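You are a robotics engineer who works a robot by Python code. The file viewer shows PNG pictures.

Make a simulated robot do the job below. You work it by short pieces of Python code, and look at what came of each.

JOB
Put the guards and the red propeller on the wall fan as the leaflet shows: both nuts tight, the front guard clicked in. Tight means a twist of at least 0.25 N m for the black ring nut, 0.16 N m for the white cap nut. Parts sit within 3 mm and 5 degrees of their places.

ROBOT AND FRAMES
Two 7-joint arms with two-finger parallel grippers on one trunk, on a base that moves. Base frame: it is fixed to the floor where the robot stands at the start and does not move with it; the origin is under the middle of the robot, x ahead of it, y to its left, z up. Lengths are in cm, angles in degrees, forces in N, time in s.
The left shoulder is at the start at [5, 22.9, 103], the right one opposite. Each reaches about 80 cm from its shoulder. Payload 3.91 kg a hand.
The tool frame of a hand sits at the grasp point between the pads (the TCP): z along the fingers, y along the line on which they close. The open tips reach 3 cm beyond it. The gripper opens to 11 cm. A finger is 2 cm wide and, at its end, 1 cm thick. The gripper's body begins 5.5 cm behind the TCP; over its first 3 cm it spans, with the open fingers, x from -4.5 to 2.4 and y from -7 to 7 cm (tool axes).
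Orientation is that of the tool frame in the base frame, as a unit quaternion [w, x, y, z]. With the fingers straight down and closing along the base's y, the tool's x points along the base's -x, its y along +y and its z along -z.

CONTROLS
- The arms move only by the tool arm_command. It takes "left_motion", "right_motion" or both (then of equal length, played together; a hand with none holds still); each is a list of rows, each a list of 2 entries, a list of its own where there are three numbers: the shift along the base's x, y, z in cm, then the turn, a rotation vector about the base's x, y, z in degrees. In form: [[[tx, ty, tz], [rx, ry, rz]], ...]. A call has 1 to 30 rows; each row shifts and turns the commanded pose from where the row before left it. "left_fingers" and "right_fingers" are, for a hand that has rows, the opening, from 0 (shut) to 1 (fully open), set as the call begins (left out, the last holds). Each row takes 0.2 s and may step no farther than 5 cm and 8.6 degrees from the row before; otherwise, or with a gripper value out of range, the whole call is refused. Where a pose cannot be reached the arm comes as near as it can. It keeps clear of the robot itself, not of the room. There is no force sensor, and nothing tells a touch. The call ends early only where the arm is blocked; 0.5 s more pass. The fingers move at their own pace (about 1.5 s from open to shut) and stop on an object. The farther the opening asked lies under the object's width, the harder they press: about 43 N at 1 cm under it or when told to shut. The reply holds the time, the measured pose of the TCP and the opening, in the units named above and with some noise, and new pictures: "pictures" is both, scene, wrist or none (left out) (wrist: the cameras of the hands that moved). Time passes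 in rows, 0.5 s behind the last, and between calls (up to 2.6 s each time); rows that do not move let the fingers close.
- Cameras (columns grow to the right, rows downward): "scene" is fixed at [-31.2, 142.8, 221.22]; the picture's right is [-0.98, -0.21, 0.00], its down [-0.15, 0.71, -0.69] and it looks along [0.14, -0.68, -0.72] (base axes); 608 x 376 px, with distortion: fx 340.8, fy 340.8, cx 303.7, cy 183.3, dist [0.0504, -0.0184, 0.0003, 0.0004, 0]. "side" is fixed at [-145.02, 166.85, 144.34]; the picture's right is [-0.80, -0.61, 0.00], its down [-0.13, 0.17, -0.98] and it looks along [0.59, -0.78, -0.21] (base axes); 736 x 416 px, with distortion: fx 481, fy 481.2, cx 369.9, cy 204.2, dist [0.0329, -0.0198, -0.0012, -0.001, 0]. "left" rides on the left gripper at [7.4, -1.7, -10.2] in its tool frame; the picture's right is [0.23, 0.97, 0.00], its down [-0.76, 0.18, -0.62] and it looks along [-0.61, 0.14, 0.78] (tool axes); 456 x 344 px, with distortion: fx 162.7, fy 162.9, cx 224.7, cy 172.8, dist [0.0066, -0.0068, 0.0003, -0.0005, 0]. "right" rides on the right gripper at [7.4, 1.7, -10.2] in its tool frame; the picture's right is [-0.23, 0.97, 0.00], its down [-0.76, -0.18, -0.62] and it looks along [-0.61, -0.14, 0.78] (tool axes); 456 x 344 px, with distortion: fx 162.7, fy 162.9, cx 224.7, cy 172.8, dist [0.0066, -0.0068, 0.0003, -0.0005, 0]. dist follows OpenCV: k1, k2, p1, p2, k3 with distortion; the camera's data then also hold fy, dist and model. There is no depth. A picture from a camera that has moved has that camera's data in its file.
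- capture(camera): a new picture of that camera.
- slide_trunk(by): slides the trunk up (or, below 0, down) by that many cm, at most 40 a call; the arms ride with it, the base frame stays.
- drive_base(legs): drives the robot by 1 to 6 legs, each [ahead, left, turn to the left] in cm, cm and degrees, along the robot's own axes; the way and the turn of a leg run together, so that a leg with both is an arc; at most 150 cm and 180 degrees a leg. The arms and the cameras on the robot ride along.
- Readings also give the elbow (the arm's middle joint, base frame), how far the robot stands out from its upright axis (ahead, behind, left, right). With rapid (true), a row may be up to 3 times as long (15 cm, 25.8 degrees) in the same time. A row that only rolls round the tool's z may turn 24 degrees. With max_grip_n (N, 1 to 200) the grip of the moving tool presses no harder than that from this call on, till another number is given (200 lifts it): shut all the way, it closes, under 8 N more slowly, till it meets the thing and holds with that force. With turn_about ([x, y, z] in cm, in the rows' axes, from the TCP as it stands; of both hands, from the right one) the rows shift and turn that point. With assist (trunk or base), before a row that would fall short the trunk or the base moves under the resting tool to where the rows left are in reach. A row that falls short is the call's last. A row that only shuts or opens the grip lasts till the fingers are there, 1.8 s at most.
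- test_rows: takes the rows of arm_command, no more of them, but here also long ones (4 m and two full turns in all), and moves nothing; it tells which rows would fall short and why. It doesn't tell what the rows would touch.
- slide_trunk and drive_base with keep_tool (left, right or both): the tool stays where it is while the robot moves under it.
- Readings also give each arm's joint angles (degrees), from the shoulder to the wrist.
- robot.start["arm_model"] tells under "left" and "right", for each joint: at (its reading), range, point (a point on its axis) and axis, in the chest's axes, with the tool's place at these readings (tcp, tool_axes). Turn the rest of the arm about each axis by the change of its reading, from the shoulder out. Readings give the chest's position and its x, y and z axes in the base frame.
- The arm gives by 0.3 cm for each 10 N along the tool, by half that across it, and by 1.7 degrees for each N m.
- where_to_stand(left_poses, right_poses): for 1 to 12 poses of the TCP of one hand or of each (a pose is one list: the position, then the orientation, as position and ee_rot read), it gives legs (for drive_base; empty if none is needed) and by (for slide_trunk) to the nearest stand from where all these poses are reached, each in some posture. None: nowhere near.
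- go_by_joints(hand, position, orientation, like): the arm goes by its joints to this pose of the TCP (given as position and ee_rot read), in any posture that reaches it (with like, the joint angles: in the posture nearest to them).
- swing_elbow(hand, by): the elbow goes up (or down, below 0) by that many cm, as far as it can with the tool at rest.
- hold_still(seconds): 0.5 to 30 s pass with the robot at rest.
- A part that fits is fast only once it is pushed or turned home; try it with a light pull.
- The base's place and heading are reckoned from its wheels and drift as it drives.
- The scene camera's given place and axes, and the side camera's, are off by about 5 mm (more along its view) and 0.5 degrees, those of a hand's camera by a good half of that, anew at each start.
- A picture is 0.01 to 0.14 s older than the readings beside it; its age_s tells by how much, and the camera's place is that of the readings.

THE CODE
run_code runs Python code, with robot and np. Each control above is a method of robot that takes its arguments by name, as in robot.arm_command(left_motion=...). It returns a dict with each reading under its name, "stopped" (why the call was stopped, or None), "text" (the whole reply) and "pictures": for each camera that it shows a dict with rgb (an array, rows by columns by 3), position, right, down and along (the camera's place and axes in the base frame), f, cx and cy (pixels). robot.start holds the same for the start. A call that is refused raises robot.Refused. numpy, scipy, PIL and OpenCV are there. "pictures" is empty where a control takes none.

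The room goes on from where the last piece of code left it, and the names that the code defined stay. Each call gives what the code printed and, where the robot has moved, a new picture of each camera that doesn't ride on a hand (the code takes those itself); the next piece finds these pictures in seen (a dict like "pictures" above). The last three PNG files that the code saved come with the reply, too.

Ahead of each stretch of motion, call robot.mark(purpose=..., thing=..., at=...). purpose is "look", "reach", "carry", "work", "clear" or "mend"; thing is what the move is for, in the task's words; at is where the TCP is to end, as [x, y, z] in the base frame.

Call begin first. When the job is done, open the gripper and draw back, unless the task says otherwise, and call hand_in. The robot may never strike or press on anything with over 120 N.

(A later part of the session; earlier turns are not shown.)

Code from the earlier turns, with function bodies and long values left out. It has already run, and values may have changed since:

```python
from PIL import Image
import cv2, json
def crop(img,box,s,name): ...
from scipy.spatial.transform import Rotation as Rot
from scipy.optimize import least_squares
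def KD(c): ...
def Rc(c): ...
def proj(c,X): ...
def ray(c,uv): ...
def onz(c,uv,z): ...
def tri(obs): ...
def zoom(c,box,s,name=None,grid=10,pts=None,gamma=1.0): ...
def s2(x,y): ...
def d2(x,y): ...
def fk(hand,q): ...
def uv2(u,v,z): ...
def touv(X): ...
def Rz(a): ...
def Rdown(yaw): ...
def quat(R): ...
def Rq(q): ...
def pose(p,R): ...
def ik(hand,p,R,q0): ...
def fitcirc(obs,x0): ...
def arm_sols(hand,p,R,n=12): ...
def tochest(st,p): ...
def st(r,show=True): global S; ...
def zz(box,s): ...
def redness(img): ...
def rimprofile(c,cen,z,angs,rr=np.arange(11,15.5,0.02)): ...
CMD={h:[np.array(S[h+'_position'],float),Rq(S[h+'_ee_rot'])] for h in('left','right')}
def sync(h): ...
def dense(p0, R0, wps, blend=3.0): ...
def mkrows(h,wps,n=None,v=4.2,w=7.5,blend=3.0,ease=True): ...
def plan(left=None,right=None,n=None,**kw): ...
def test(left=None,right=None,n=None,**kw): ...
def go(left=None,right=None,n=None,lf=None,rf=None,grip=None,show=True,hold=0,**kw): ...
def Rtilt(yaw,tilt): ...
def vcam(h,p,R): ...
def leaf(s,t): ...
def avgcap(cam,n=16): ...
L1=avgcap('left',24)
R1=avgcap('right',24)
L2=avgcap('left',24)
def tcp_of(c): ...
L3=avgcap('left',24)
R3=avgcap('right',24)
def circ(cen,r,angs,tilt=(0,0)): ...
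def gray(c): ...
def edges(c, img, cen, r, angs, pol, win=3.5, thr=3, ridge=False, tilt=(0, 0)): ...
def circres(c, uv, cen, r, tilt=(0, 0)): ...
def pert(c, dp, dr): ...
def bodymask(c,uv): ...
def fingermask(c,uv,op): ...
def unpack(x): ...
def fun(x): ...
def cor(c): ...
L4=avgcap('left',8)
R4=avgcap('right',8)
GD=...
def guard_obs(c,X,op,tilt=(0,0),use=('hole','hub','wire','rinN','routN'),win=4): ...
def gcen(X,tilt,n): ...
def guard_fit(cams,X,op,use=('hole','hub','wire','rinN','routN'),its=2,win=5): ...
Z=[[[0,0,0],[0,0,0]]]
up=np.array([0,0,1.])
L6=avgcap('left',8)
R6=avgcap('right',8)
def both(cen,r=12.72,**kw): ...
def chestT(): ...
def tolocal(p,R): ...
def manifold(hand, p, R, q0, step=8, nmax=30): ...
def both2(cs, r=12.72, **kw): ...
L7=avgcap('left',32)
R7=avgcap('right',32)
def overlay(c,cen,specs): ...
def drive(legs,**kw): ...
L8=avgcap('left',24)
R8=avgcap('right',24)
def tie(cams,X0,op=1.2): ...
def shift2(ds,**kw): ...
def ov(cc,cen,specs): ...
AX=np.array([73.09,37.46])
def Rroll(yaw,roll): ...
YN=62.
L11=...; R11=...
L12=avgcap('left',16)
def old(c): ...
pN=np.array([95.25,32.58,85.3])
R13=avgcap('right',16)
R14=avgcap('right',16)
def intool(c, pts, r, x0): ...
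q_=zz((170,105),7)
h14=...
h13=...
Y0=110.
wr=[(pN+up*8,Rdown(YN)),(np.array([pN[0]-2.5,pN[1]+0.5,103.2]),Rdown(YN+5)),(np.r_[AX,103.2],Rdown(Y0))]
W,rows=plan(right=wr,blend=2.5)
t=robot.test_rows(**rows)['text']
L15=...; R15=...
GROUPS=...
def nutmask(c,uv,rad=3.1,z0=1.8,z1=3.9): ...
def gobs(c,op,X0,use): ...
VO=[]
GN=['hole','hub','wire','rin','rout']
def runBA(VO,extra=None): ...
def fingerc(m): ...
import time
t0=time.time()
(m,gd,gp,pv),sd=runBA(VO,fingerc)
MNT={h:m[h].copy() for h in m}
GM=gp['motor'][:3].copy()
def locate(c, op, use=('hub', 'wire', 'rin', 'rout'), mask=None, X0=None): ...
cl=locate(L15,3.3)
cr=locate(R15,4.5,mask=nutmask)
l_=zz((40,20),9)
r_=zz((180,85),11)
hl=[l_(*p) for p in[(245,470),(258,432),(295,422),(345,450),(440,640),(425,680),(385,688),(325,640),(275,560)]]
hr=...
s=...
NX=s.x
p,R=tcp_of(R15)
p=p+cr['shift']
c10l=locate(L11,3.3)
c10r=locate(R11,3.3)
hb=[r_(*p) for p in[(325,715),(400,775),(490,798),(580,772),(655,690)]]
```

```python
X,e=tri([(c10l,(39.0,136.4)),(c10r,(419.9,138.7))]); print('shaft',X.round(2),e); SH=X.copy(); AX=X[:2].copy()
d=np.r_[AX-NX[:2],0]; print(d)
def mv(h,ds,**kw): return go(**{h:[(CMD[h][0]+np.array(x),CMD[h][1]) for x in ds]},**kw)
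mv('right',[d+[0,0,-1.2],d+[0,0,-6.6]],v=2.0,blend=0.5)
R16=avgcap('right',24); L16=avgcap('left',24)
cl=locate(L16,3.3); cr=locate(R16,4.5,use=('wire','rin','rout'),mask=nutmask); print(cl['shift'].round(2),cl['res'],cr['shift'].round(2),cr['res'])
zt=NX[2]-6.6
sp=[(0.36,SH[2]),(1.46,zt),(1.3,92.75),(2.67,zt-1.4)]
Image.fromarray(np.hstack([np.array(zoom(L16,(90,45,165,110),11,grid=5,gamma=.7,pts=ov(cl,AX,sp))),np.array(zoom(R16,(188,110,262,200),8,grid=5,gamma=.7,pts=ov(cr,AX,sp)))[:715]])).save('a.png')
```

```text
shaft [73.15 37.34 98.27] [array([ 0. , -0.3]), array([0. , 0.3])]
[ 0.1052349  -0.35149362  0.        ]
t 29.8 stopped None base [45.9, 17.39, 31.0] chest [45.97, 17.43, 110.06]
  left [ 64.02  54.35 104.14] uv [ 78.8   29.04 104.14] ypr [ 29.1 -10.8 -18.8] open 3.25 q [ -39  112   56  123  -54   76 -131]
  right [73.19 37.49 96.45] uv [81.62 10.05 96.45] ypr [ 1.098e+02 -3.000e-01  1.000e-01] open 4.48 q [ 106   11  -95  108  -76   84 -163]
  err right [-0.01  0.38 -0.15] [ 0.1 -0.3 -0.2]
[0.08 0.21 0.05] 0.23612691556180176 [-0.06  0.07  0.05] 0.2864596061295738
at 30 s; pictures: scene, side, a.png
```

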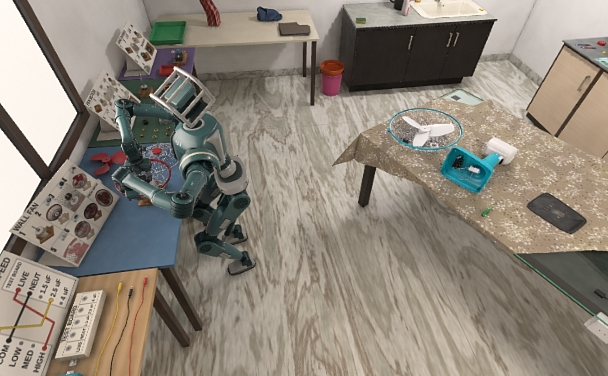

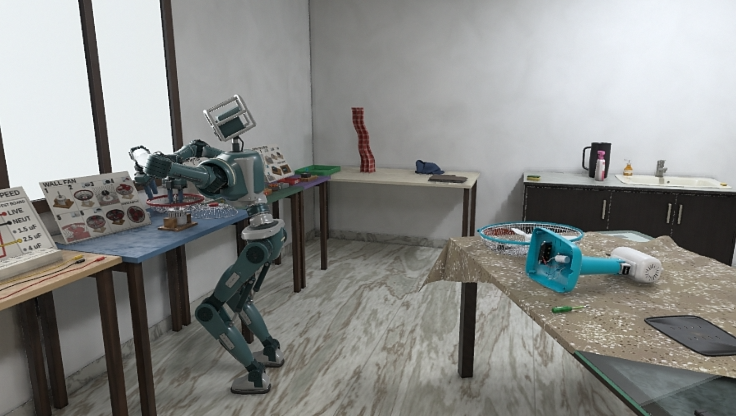

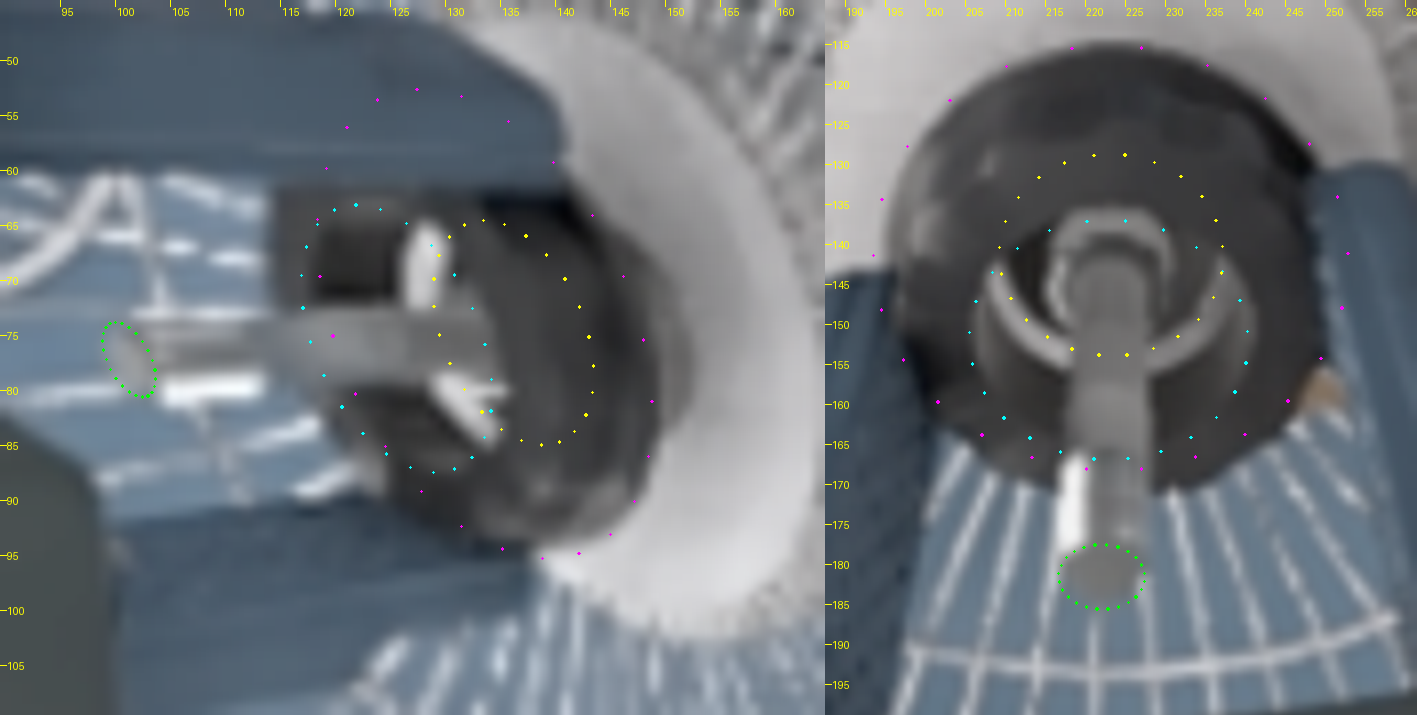

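```python
def state(tag='',op=4.5,mask=nutmask,n=8,use=('wire','rin','rout')):
    c=avgcap('right',n); cc=locate(c,op,use=use,mask=mask); p,R=tcp_of(c); p=p+cc['shift']
    e=Rot.from_matrix(R@CMD['right'][1].T).as_rotvec(degrees=True)
    print(tag,'true tcp',p.round(2),'minus cmd',(p-CMD['right'][0]).round(2),'rot err',e.round(2),'open',S['right_opening'],'q7',S['right_joint angles'][6],'res',round(cc['res'],2))
    return c,cc,p
_=state('before')
mv('right',[[0.065,0.025,-0.15],[0.065,0.025,-1.0]],v=0.5,blend=0.1,show=False)
R17,cr,p17=state('after'); L17=avgcap('left',16)
Image.fromarray(np.hstack([np.array(zoom(L17,(90,45,165,110),11,grid=5,gamma=.7)),np.array(zoom(R17,(188,110,262,200),8,grid=5,gamma=.7))[:715]])).save('a.png')
```

```text
before true tcp [73.07 37.47 96.47] minus cmd [-0.12  0.36 -0.13] rot err [ 0.08  0.02 -0.2 ] open 4.48 q7 -162.9 res 0.29
after true tcp [73.07 37.43 95.59] minus cmd [-0.19  0.3  -0.01] rot err [ 0.18 -0.07 -0.33] open 4.48 q7 -162.5 res 0.22
at 31 s; pictures: scene, side, a.png
```

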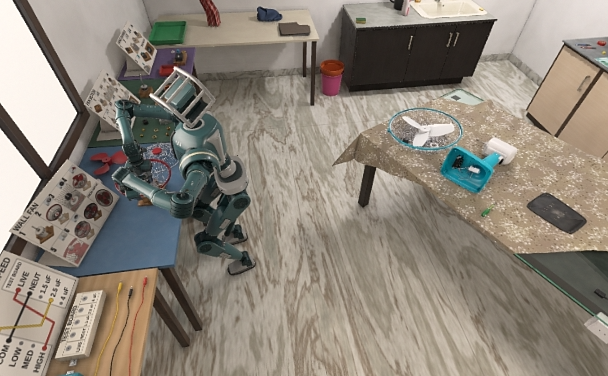

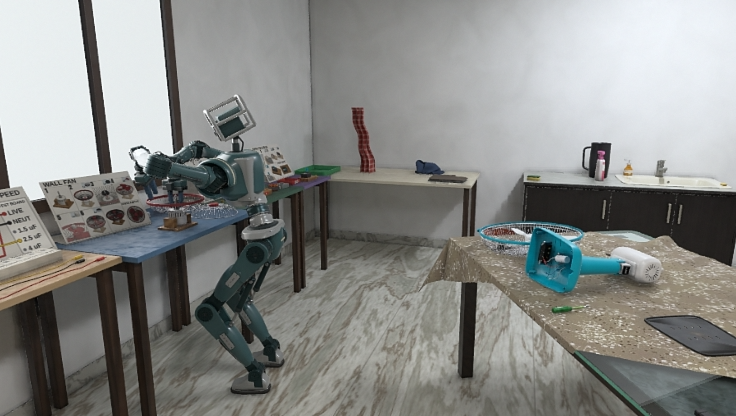

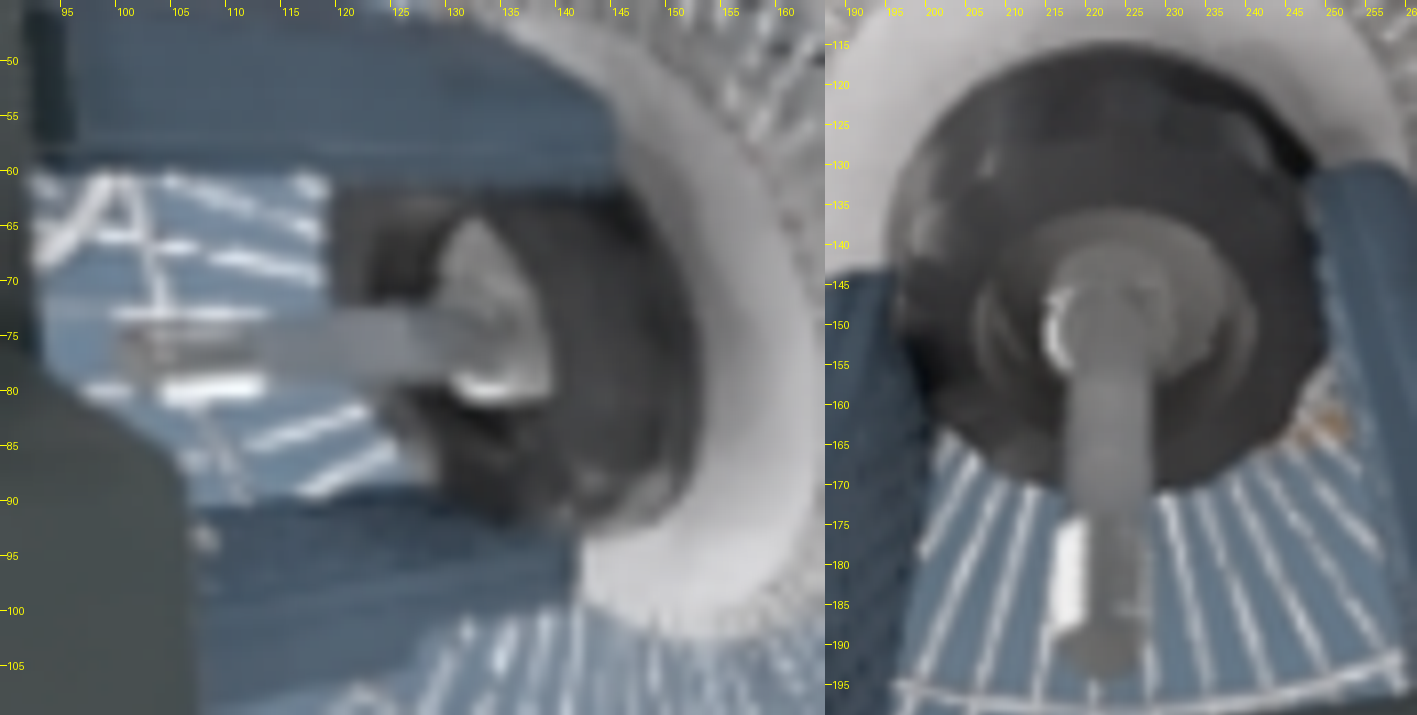

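```python
mv('right',[[0,0,-0.45]],v=0.4,show=False)
R18,cr,p18=state('after'); L18=avgcap('left',16)
Image.fromarray(np.hstack([np.array(zoom(L18,(90,45,165,110),11,grid=5,gamma=.7)),np.array(zoom(R18,(188,110,262,200),8,grid=5,gamma=.7))[:715]])).save('a.png')
```

```text
after true tcp [73.1  37.49 95.29] minus cmd [-0.16  0.35  0.14] rot err [ 0.24  0.01 -0.29] open 4.48 q7 -162.6 res 0.23
at 32 s; pictures: scene, side, a.png
```

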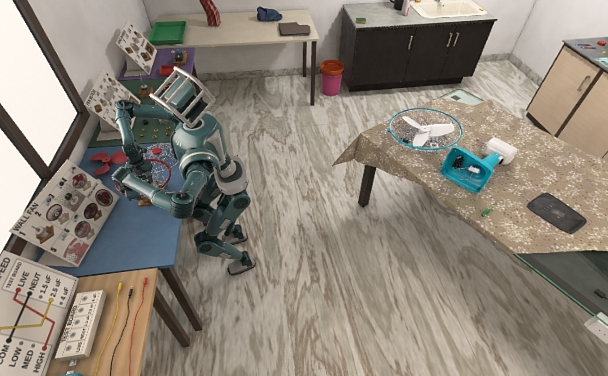

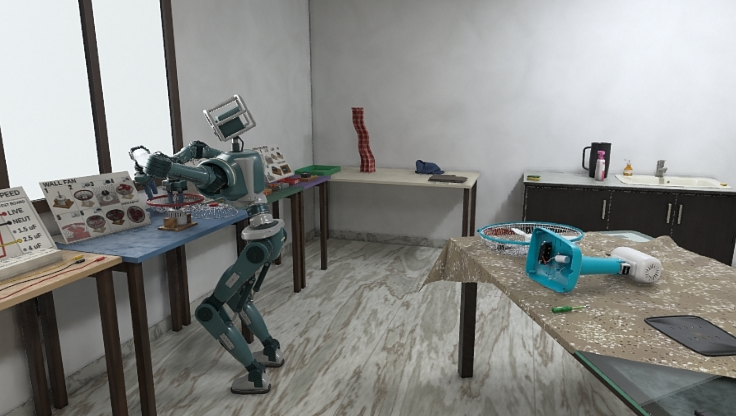

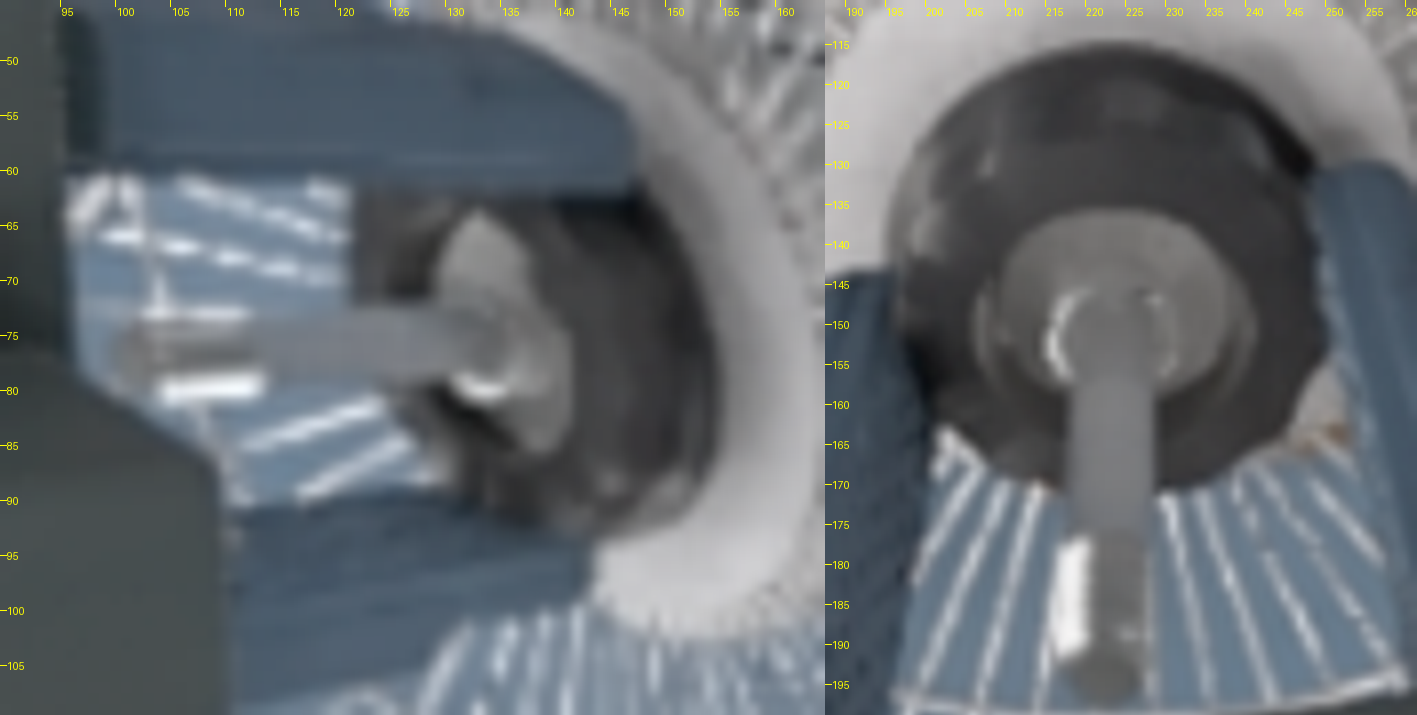

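```python
def screw(ang,dz,ecc=(0.16,0.03),step=15,h='right',**kw):
    # clockwise (ang>0) about the vertical through the held part's centre
    n=int(np.ceil(abs(ang)/step)); p,R=CMD[h]; e=R@np.array([ecc[0],ecc[1],0.]); e[2]=0
    rows=[[[0,0,float(dz/n)],[0,0,float(-ang/n)]] for i in range(n)]
    args={h+'_motion':rows}; args.update(kw)
    if np.linalg.norm(e)>1e-6: args['turn_about']=[float(a) for a in e]
    r=robot.arm_command(**args); st(r,False)
    CMD[h]=[p+e-Rz(-ang)@e+up*dz,Rz(-ang)@R]
    if r['stopped']: print('STOPPED',r['text'])
    return r
robot.mark(purpose='work',thing='black ring nut',at=[float(AX[0]),float(AX[1]),94.5])
try: r=screw(120,-0.1)
except robot.Refused as e:
    print('refused',e); r=screw(120,-0.1,step=8.5)
print(r['time_s'],r['left_position'])
R19,cr,p19=state('120'); L19=avgcap('left',16)
Image.fromarray(np.hstack([np.array(zoom(L19,(90,45,165,110),11,grid=5,gamma=.7)),np.array(zoom(R19,(188,110,262,200),8,grid=5,gamma=.7))[:715]])).save('a.png'); zoom(R19,(0,0,456,240),3.5,'b.png',grid=20)
```

```text
33.7 [64.1, 54.18, 104.02]
120 true tcp [73.29 37.29 95.19] minus cmd [-0.15  0.37  0.14] rot err [ 0.29 -0.15  0.04] open 4.46 q7 -46.5 res 0.14
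at 34 s; pictures: scene, side, a.png, b.png
```

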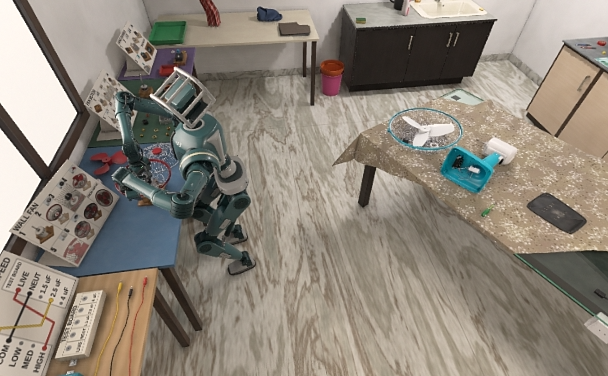

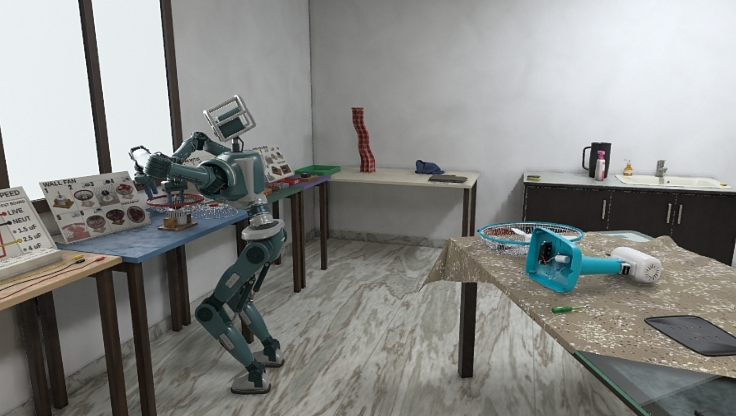

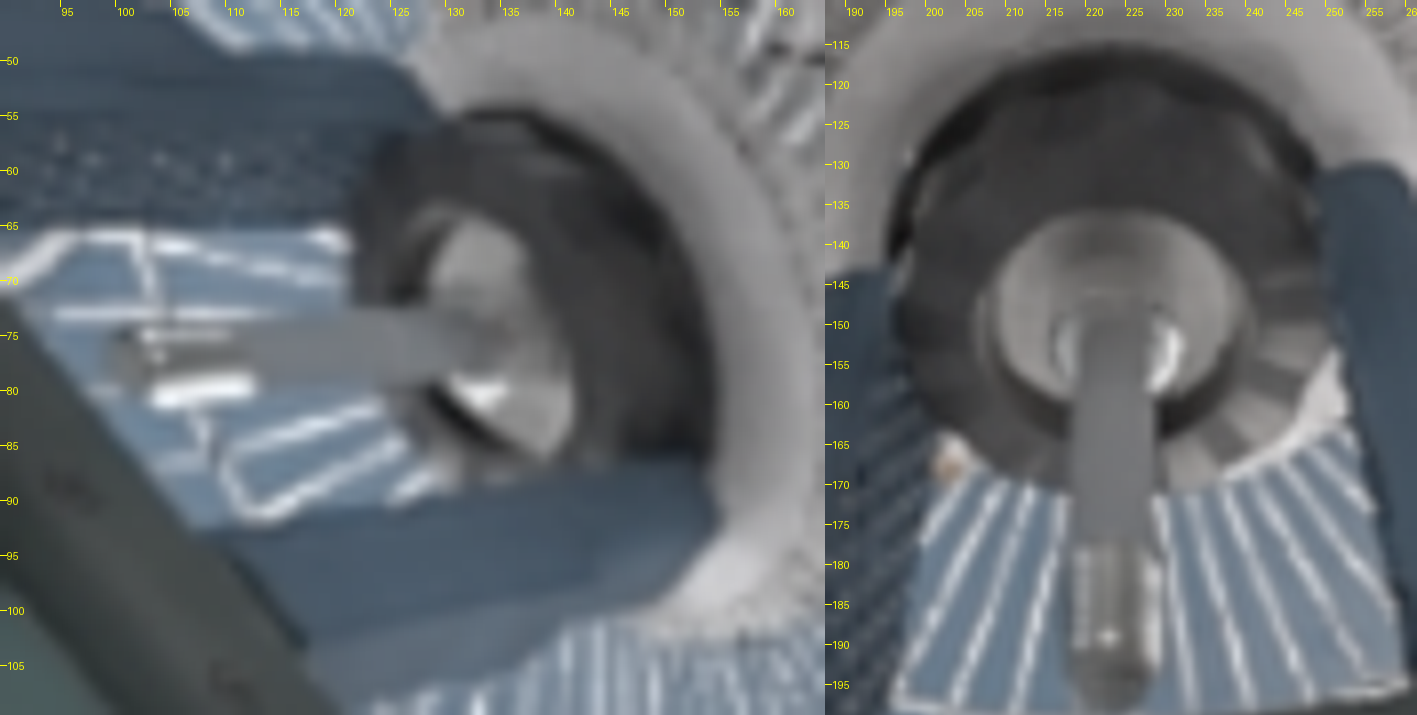

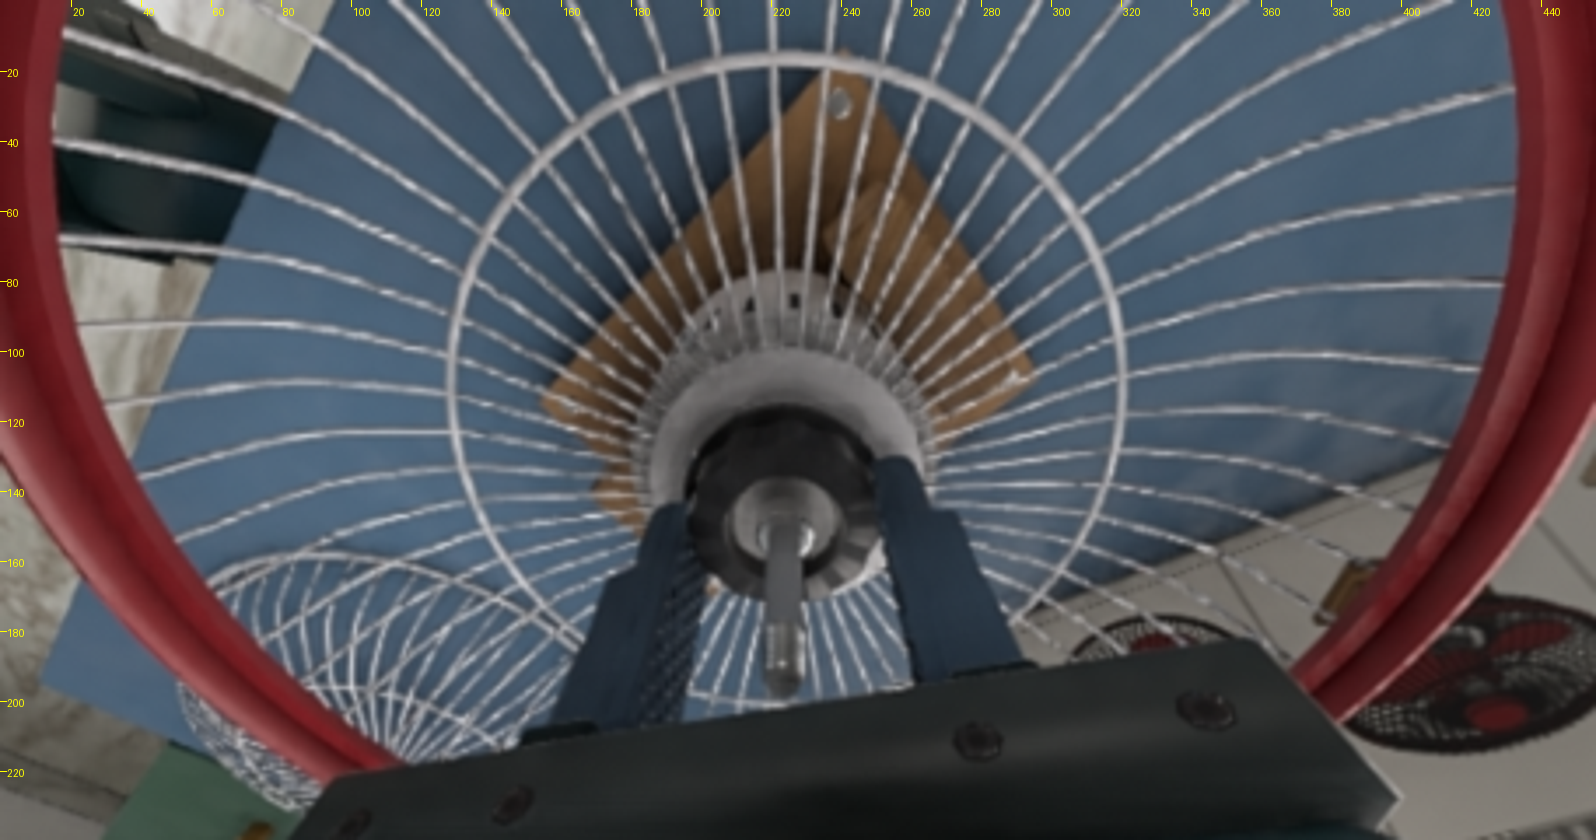

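```python
zoom(L19,(0,0,456,344),2.5,'a.png',grid=20)
D2=avgcap('side',8); S2=avgcap('scene',8)
Image.fromarray(np.hstack([np.array(zoom(D2,(125,135,225,225),8)),np.array(zoom(S2,(100,120,200,210),8))])).save('b.png')
print(robot.test_rows(right_motion=[[[0,0,-0.012],[0,0,-15]]]*14)['text'])
```

```text
every row is in reach
at 34 s; pictures: scene, side, a.png, b.png
```

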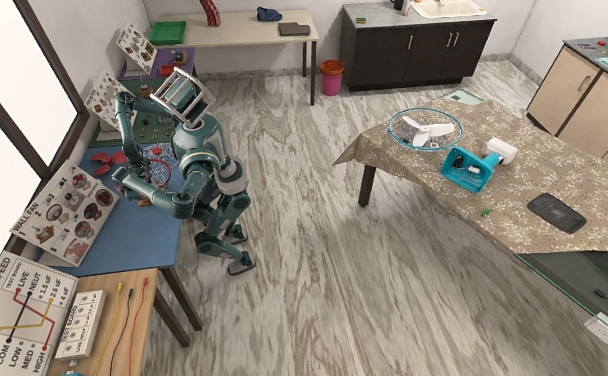

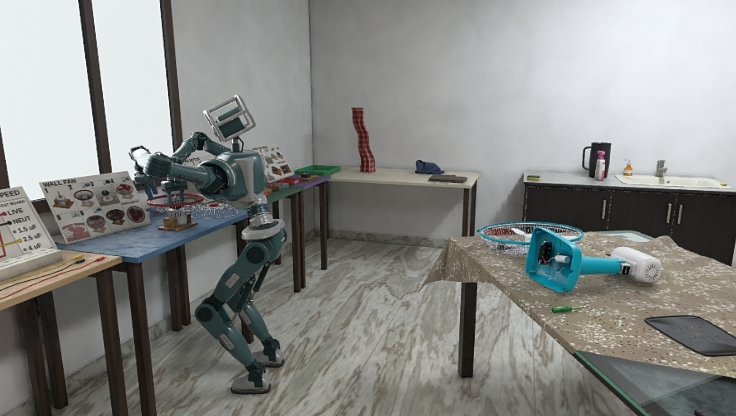

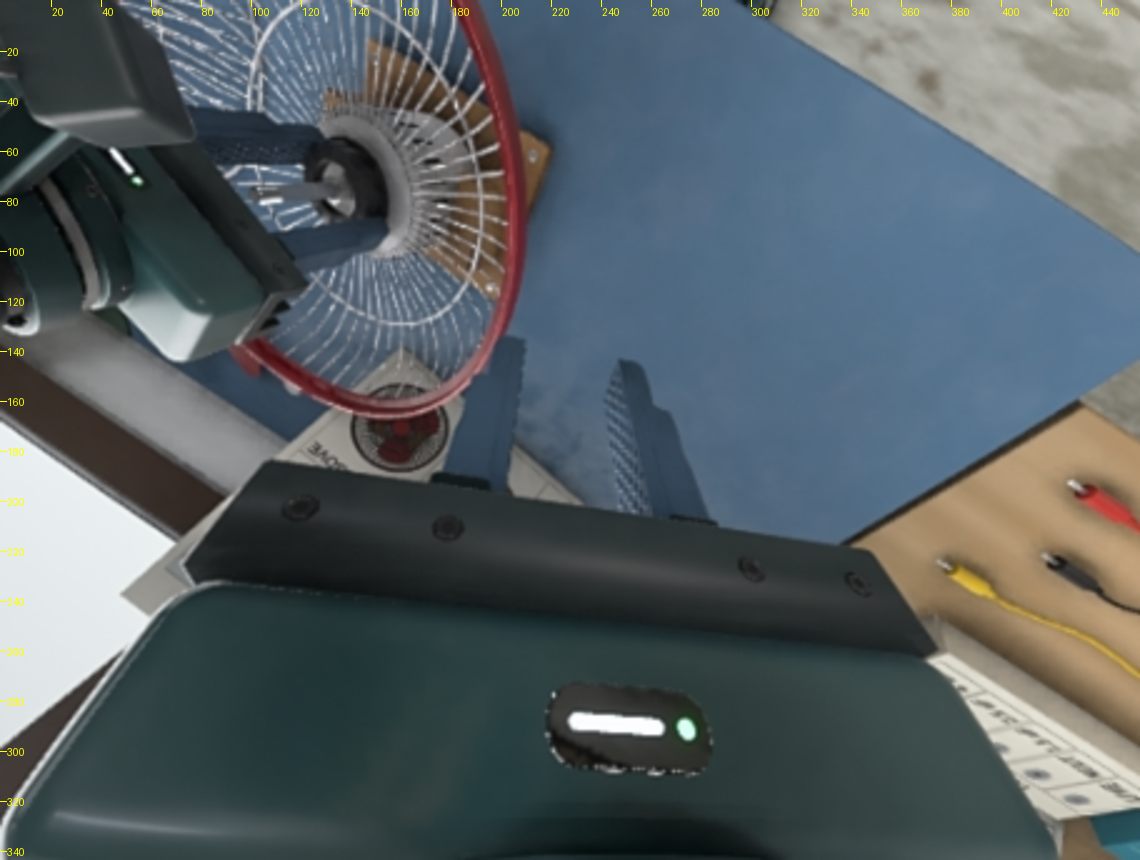

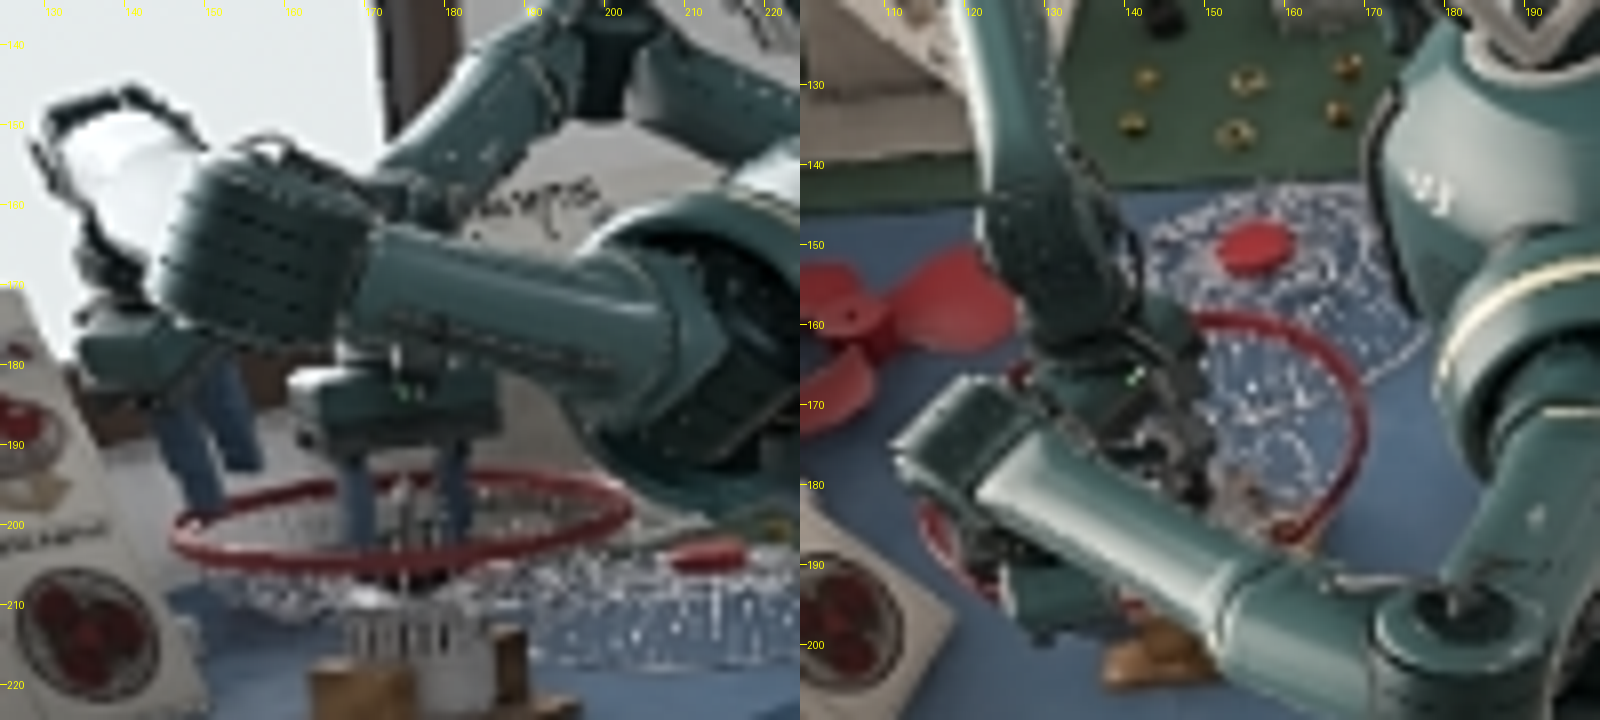

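```python
r=screw(210,-0.17,step=18)
print(r['time_s'],r['left_position'])
R20,cr,p20=state('330'); L20=avgcap('left',16)
def pair(L,R,name='a.png'): Image.fromarray(np.hstack([np.array(zoom(L,(90,45,165,110),11,grid=5,gamma=.7)),np.array(zoom(R,(188,110,262,200),8,grid=5,gamma=.7))[:715]])).save(name)
pair(L20,R20); zoom(R20,(0,0,456,240),3.5,'b.png',grid=20)
```

```text
36.4 [64.07, 54.16, 104.04]
330 true tcp [73.02 37.47 95.07] minus cmd [-0.17  0.37  0.19] rot err [-0.15 -0.01  0.25] open 4.46 q7 136.3 res 0.24
at 36 s; pictures: scene, side, a.png, b.png
```

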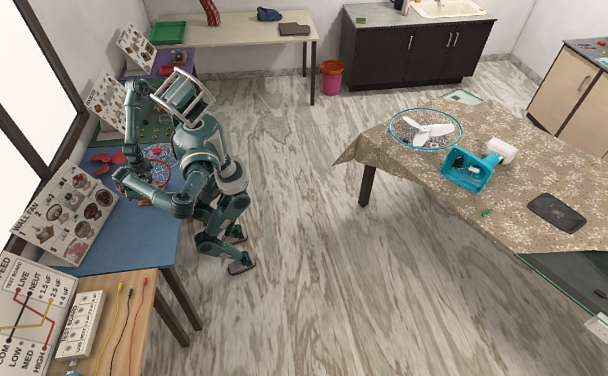

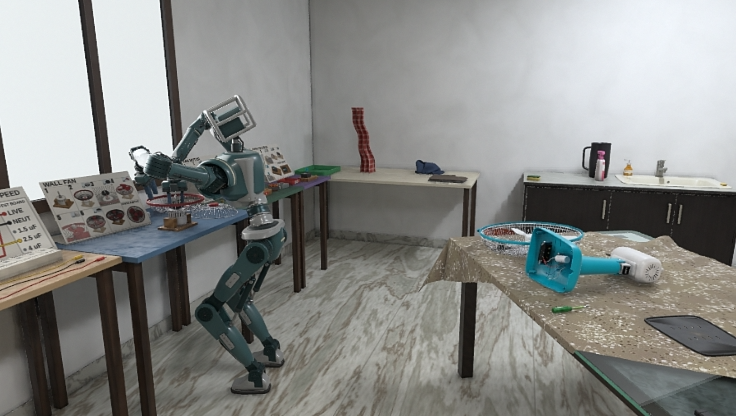

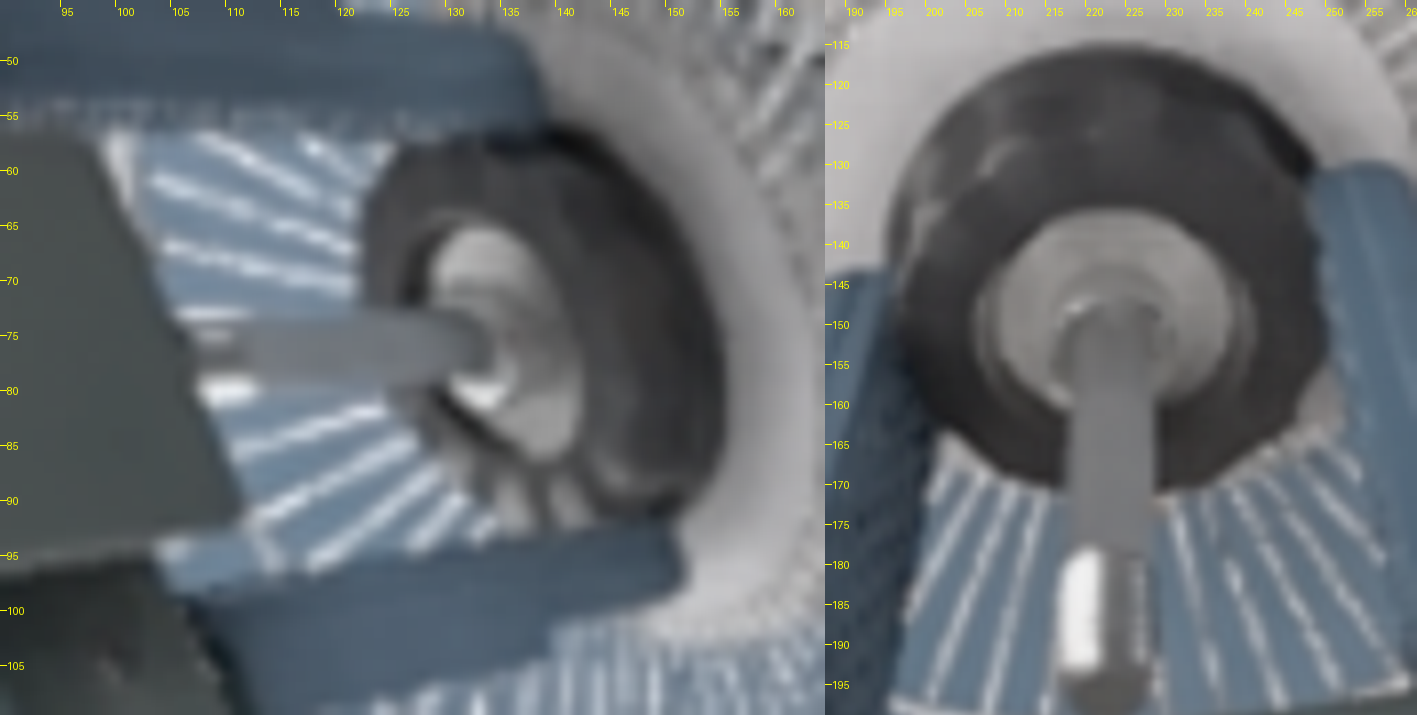

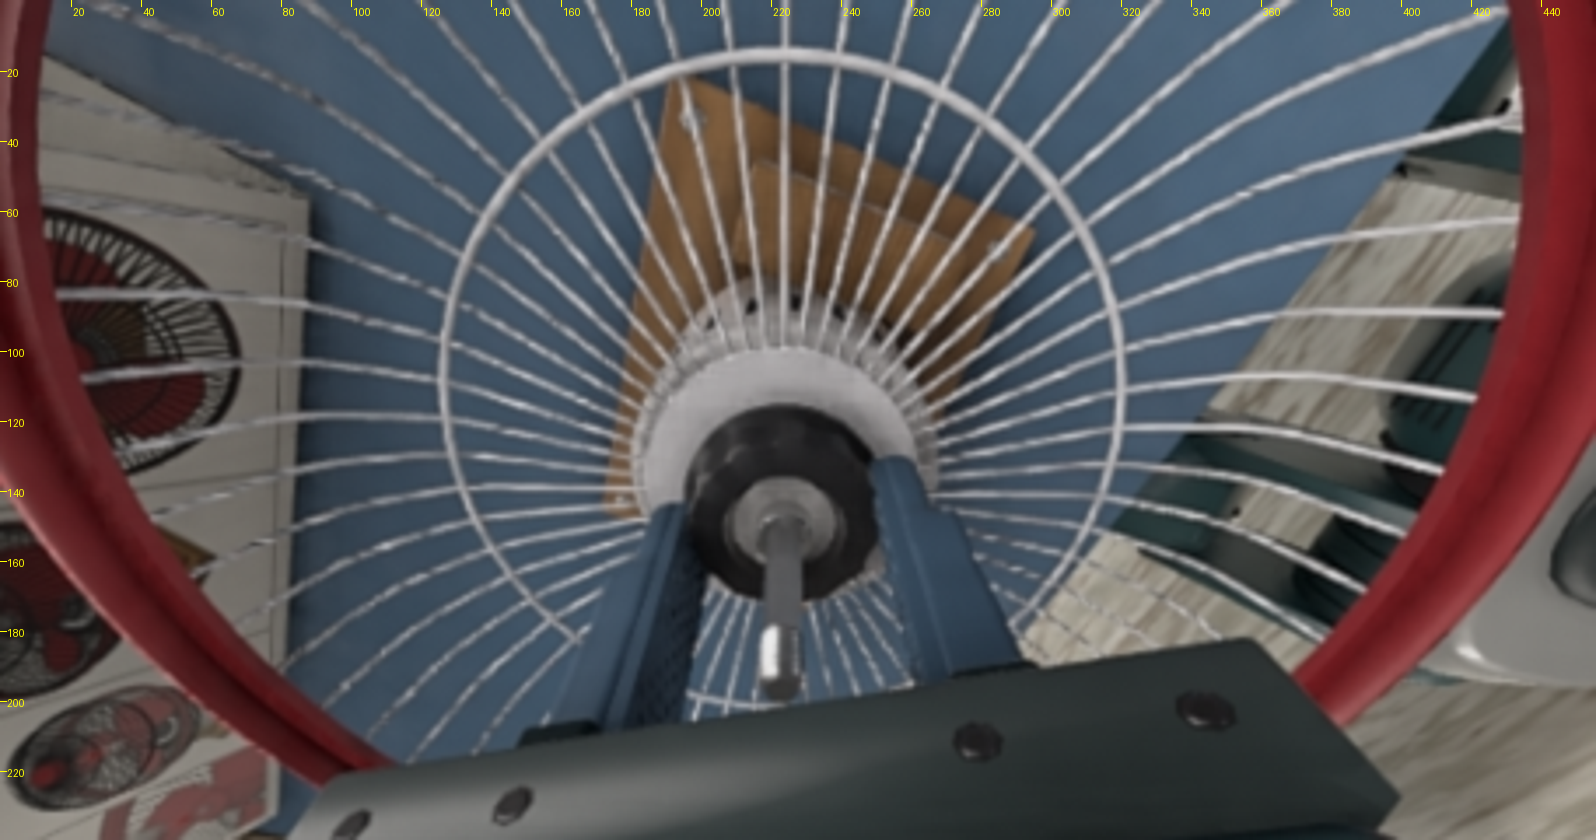

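```python
print(S['right_joint angles'],S['right_elbow'])
print(robot.test_rows(right_motion=[[[0,0,0],[0,0,-15]]]*2)['text'])
print(robot.test_rows(right_motion=[[[0,0,0],[0,0,-15]]]*2+[[[0,0,0],[0,0,20]]]*18)['text'])
print(robot.test_rows(right_motion=[[[0,0,0],[0,0,22]]]*15)['text'])
```

```text
[145.2, -8.5, -132.8, 108.6, -28.6, 44.6, 136.3] [74.57, 15.0, 133.85]
every row is in reach
every row is in reach
every row is in reach
at 36 s; pictures: scene, side
```

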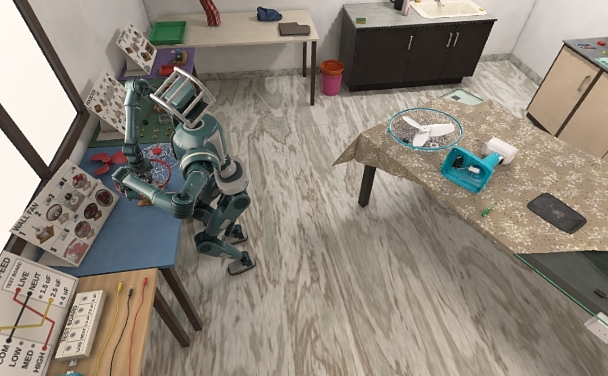

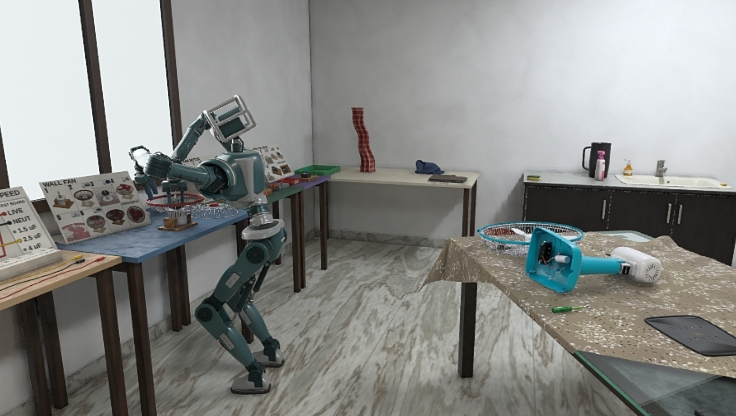

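```python
OFF=np.array([-0.16,0.36,-0.05])
r=screw(30,0.2,step=15)
_,_,p=state('360')
st(robot.arm_command(right_motion=Z,right_fingers=0.54),False)
_,_,p=state('open')
def rewind(ang,tgt,step=22.5,h='right',**kw):
    n=int(np.ceil(abs(ang)/step)); d=(np.array(tgt)-CMD[h][0])/n
    r=robot.arm_command(**{h+'_motion':[[[float(a) for a in d],[0,0,float(ang/n)]]]*n},**kw); st(r,False)
    CMD[h]=[np.array(tgt,float),Rz(ang)@CMD[h][1]]
    if r['stopped']: print('STOPPED',r['text'])
rewind(360,np.r_[AX-OFF[:2],CMD['right'][0][2]])
R21,cr,p=state('rewound',op=5.9); L21=avgcap('left',16); pair(L21,R21); print(S['time_s'],S['right_joint angles'])
```

```text
360 true tcp [73.11 37.49 95.04] minus cmd [-0.15  0.36 -0.04] rot err [-0.07  0.1   0.18] open 4.46 q7 157.1 res 0.27
open true tcp [73.14 37.35 95.02] minus cmd [-0.12  0.22 -0.06] rot err [-0.07  0.19  0.14] open 5.97 q7 157.1 res 0.25
rewound true tcp [73.17 37.2  95.06] minus cmd [-0.14  0.22 -0.02] rot err [ 0.1   0.2  -0.08] open 5.97 q7 -162.8 res 0.28
41.3 [104.8, 11.3, -95.9, 109.2, -77.4, 82.4, -162.8]
at 41 s; pictures: scene, side, a.png
```

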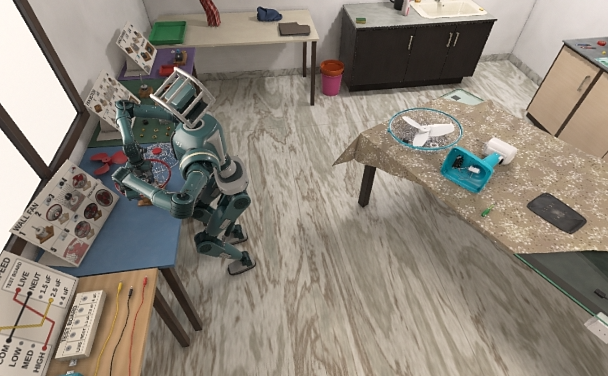

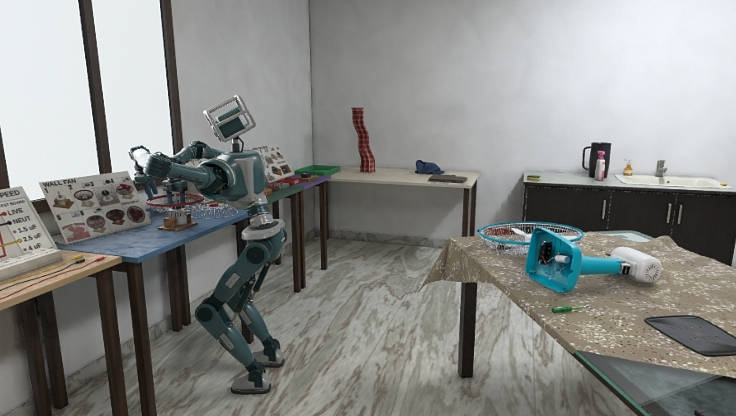

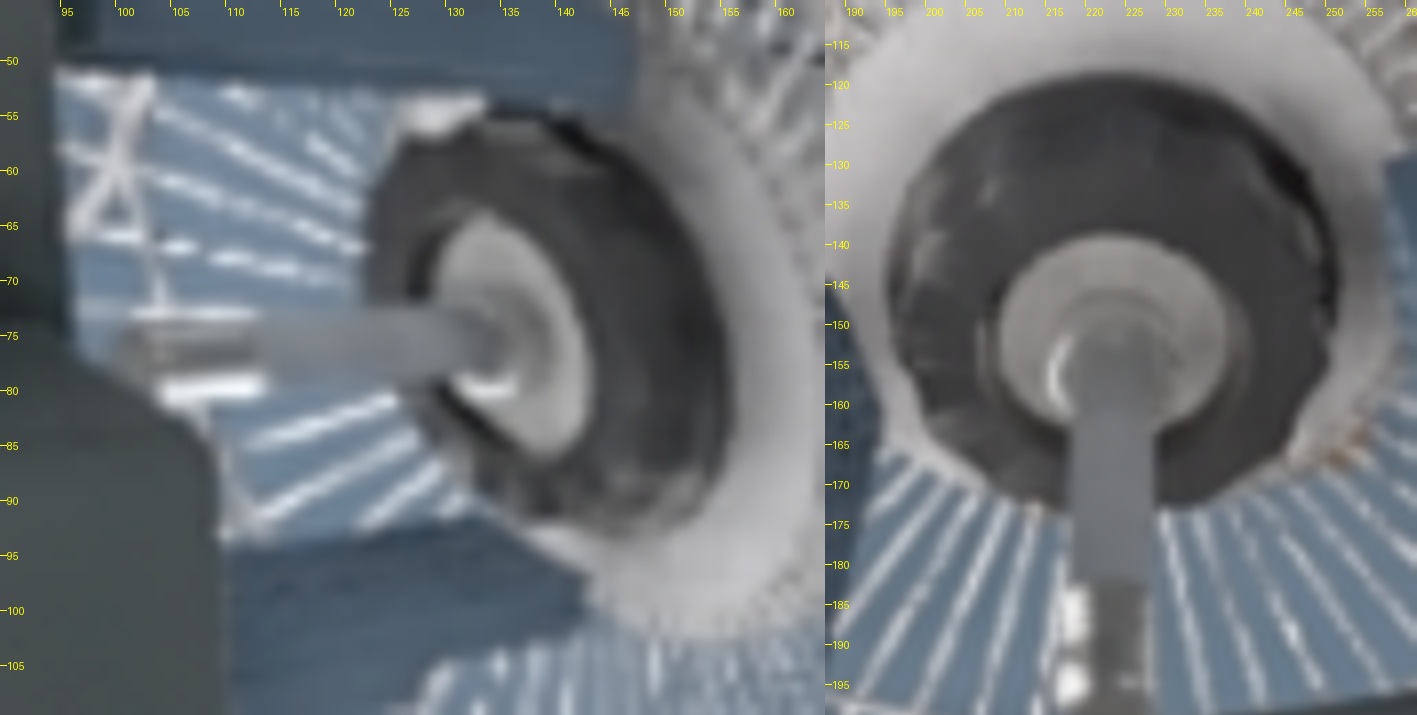

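```python
OFF=np.array([-0.13,0.22,-0.04])
d=np.r_[AX-OFF[:2],CMD['right'][0][2]]-CMD['right'][0]
st(robot.arm_command(right_motion=[[[float(a) for a in d],[0,0,0]]]+Z,right_fingers=0,max_grip_n=14),False); CMD['right'][0]=CMD['right'][0]+d
R22,cr,p=state('closed')
r=screw(180,-0.17,ecc=(0,0),step=20)
R23,cr,p=state('540'); L23=avgcap('left',16)
def strip(cs,name='a.png',box=(188,110,262,200),s=7,gamma=.6): Image.fromarray(np.hstack([np.array(zoom(c,box,s,grid=10,gamma=gamma)) for c in cs])).save(name)
strip([R22,R23]); print(S['time_s'])
```

```text
closed true tcp [73.15 37.33 95.04] minus cmd [-0.13  0.2  -0.04] rot err [ 0.15  0.12 -0.01] open 4.73 q7 -162.9 res 0.22
540 true tcp [73.13 37.31 94.93] minus cmd [-0.15  0.19  0.02] rot err [ 0.12 -0.27 -0.45] open 4.5 q7 11.4 res 0.21
44.6
at 45 s; pictures: scene, side, a.png
```

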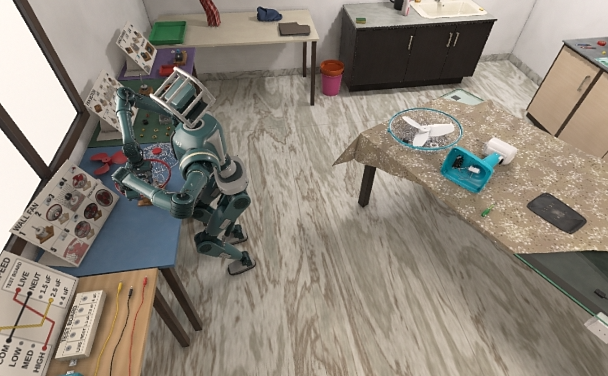

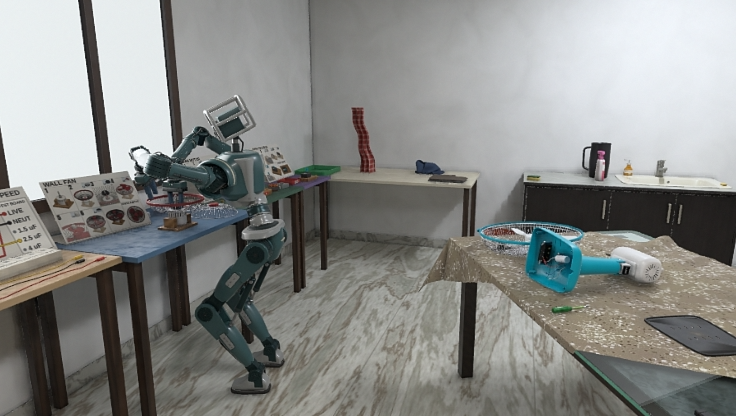

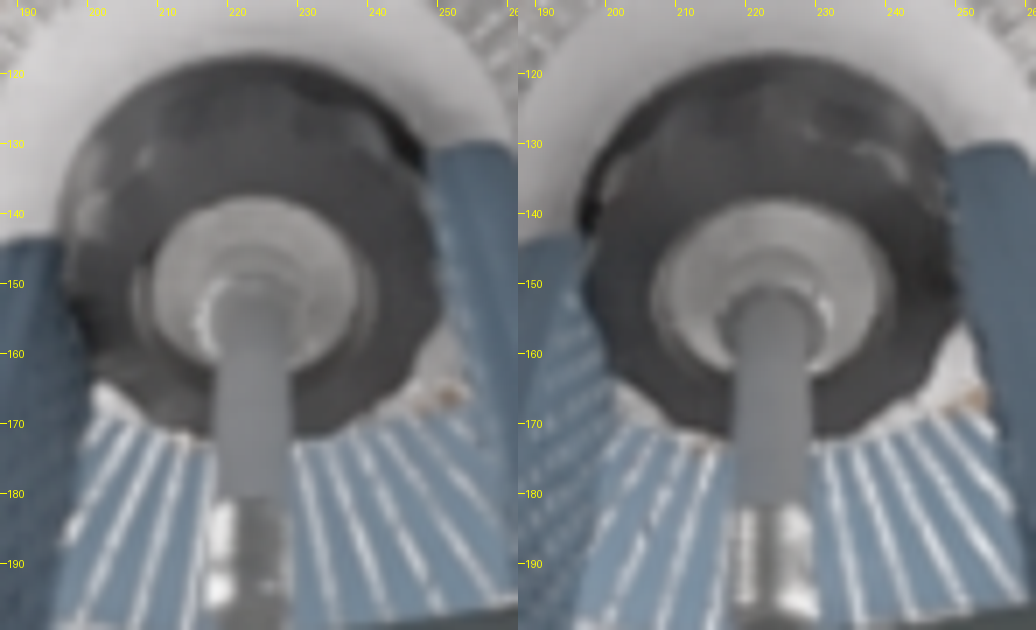

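```python
r=screw(180,-0.1,ecc=(0,0),step=20)
R24,cr,p=state('720'); L24=avgcap('left',16)
strip([R23,R24]); print(S['time_s']); strip([L21,L24],'b.png',box=(110,45,170,110),s=12)
```

```text
720 true tcp [73.16 37.34 94.8 ] minus cmd [-0.11  0.22 -0.01] rot err [ 0.07  0.09 -0.32] open 4.5 q7 159.4 res 0.29
46.8
at 47 s; pictures: scene, side, a.png, b.png
```

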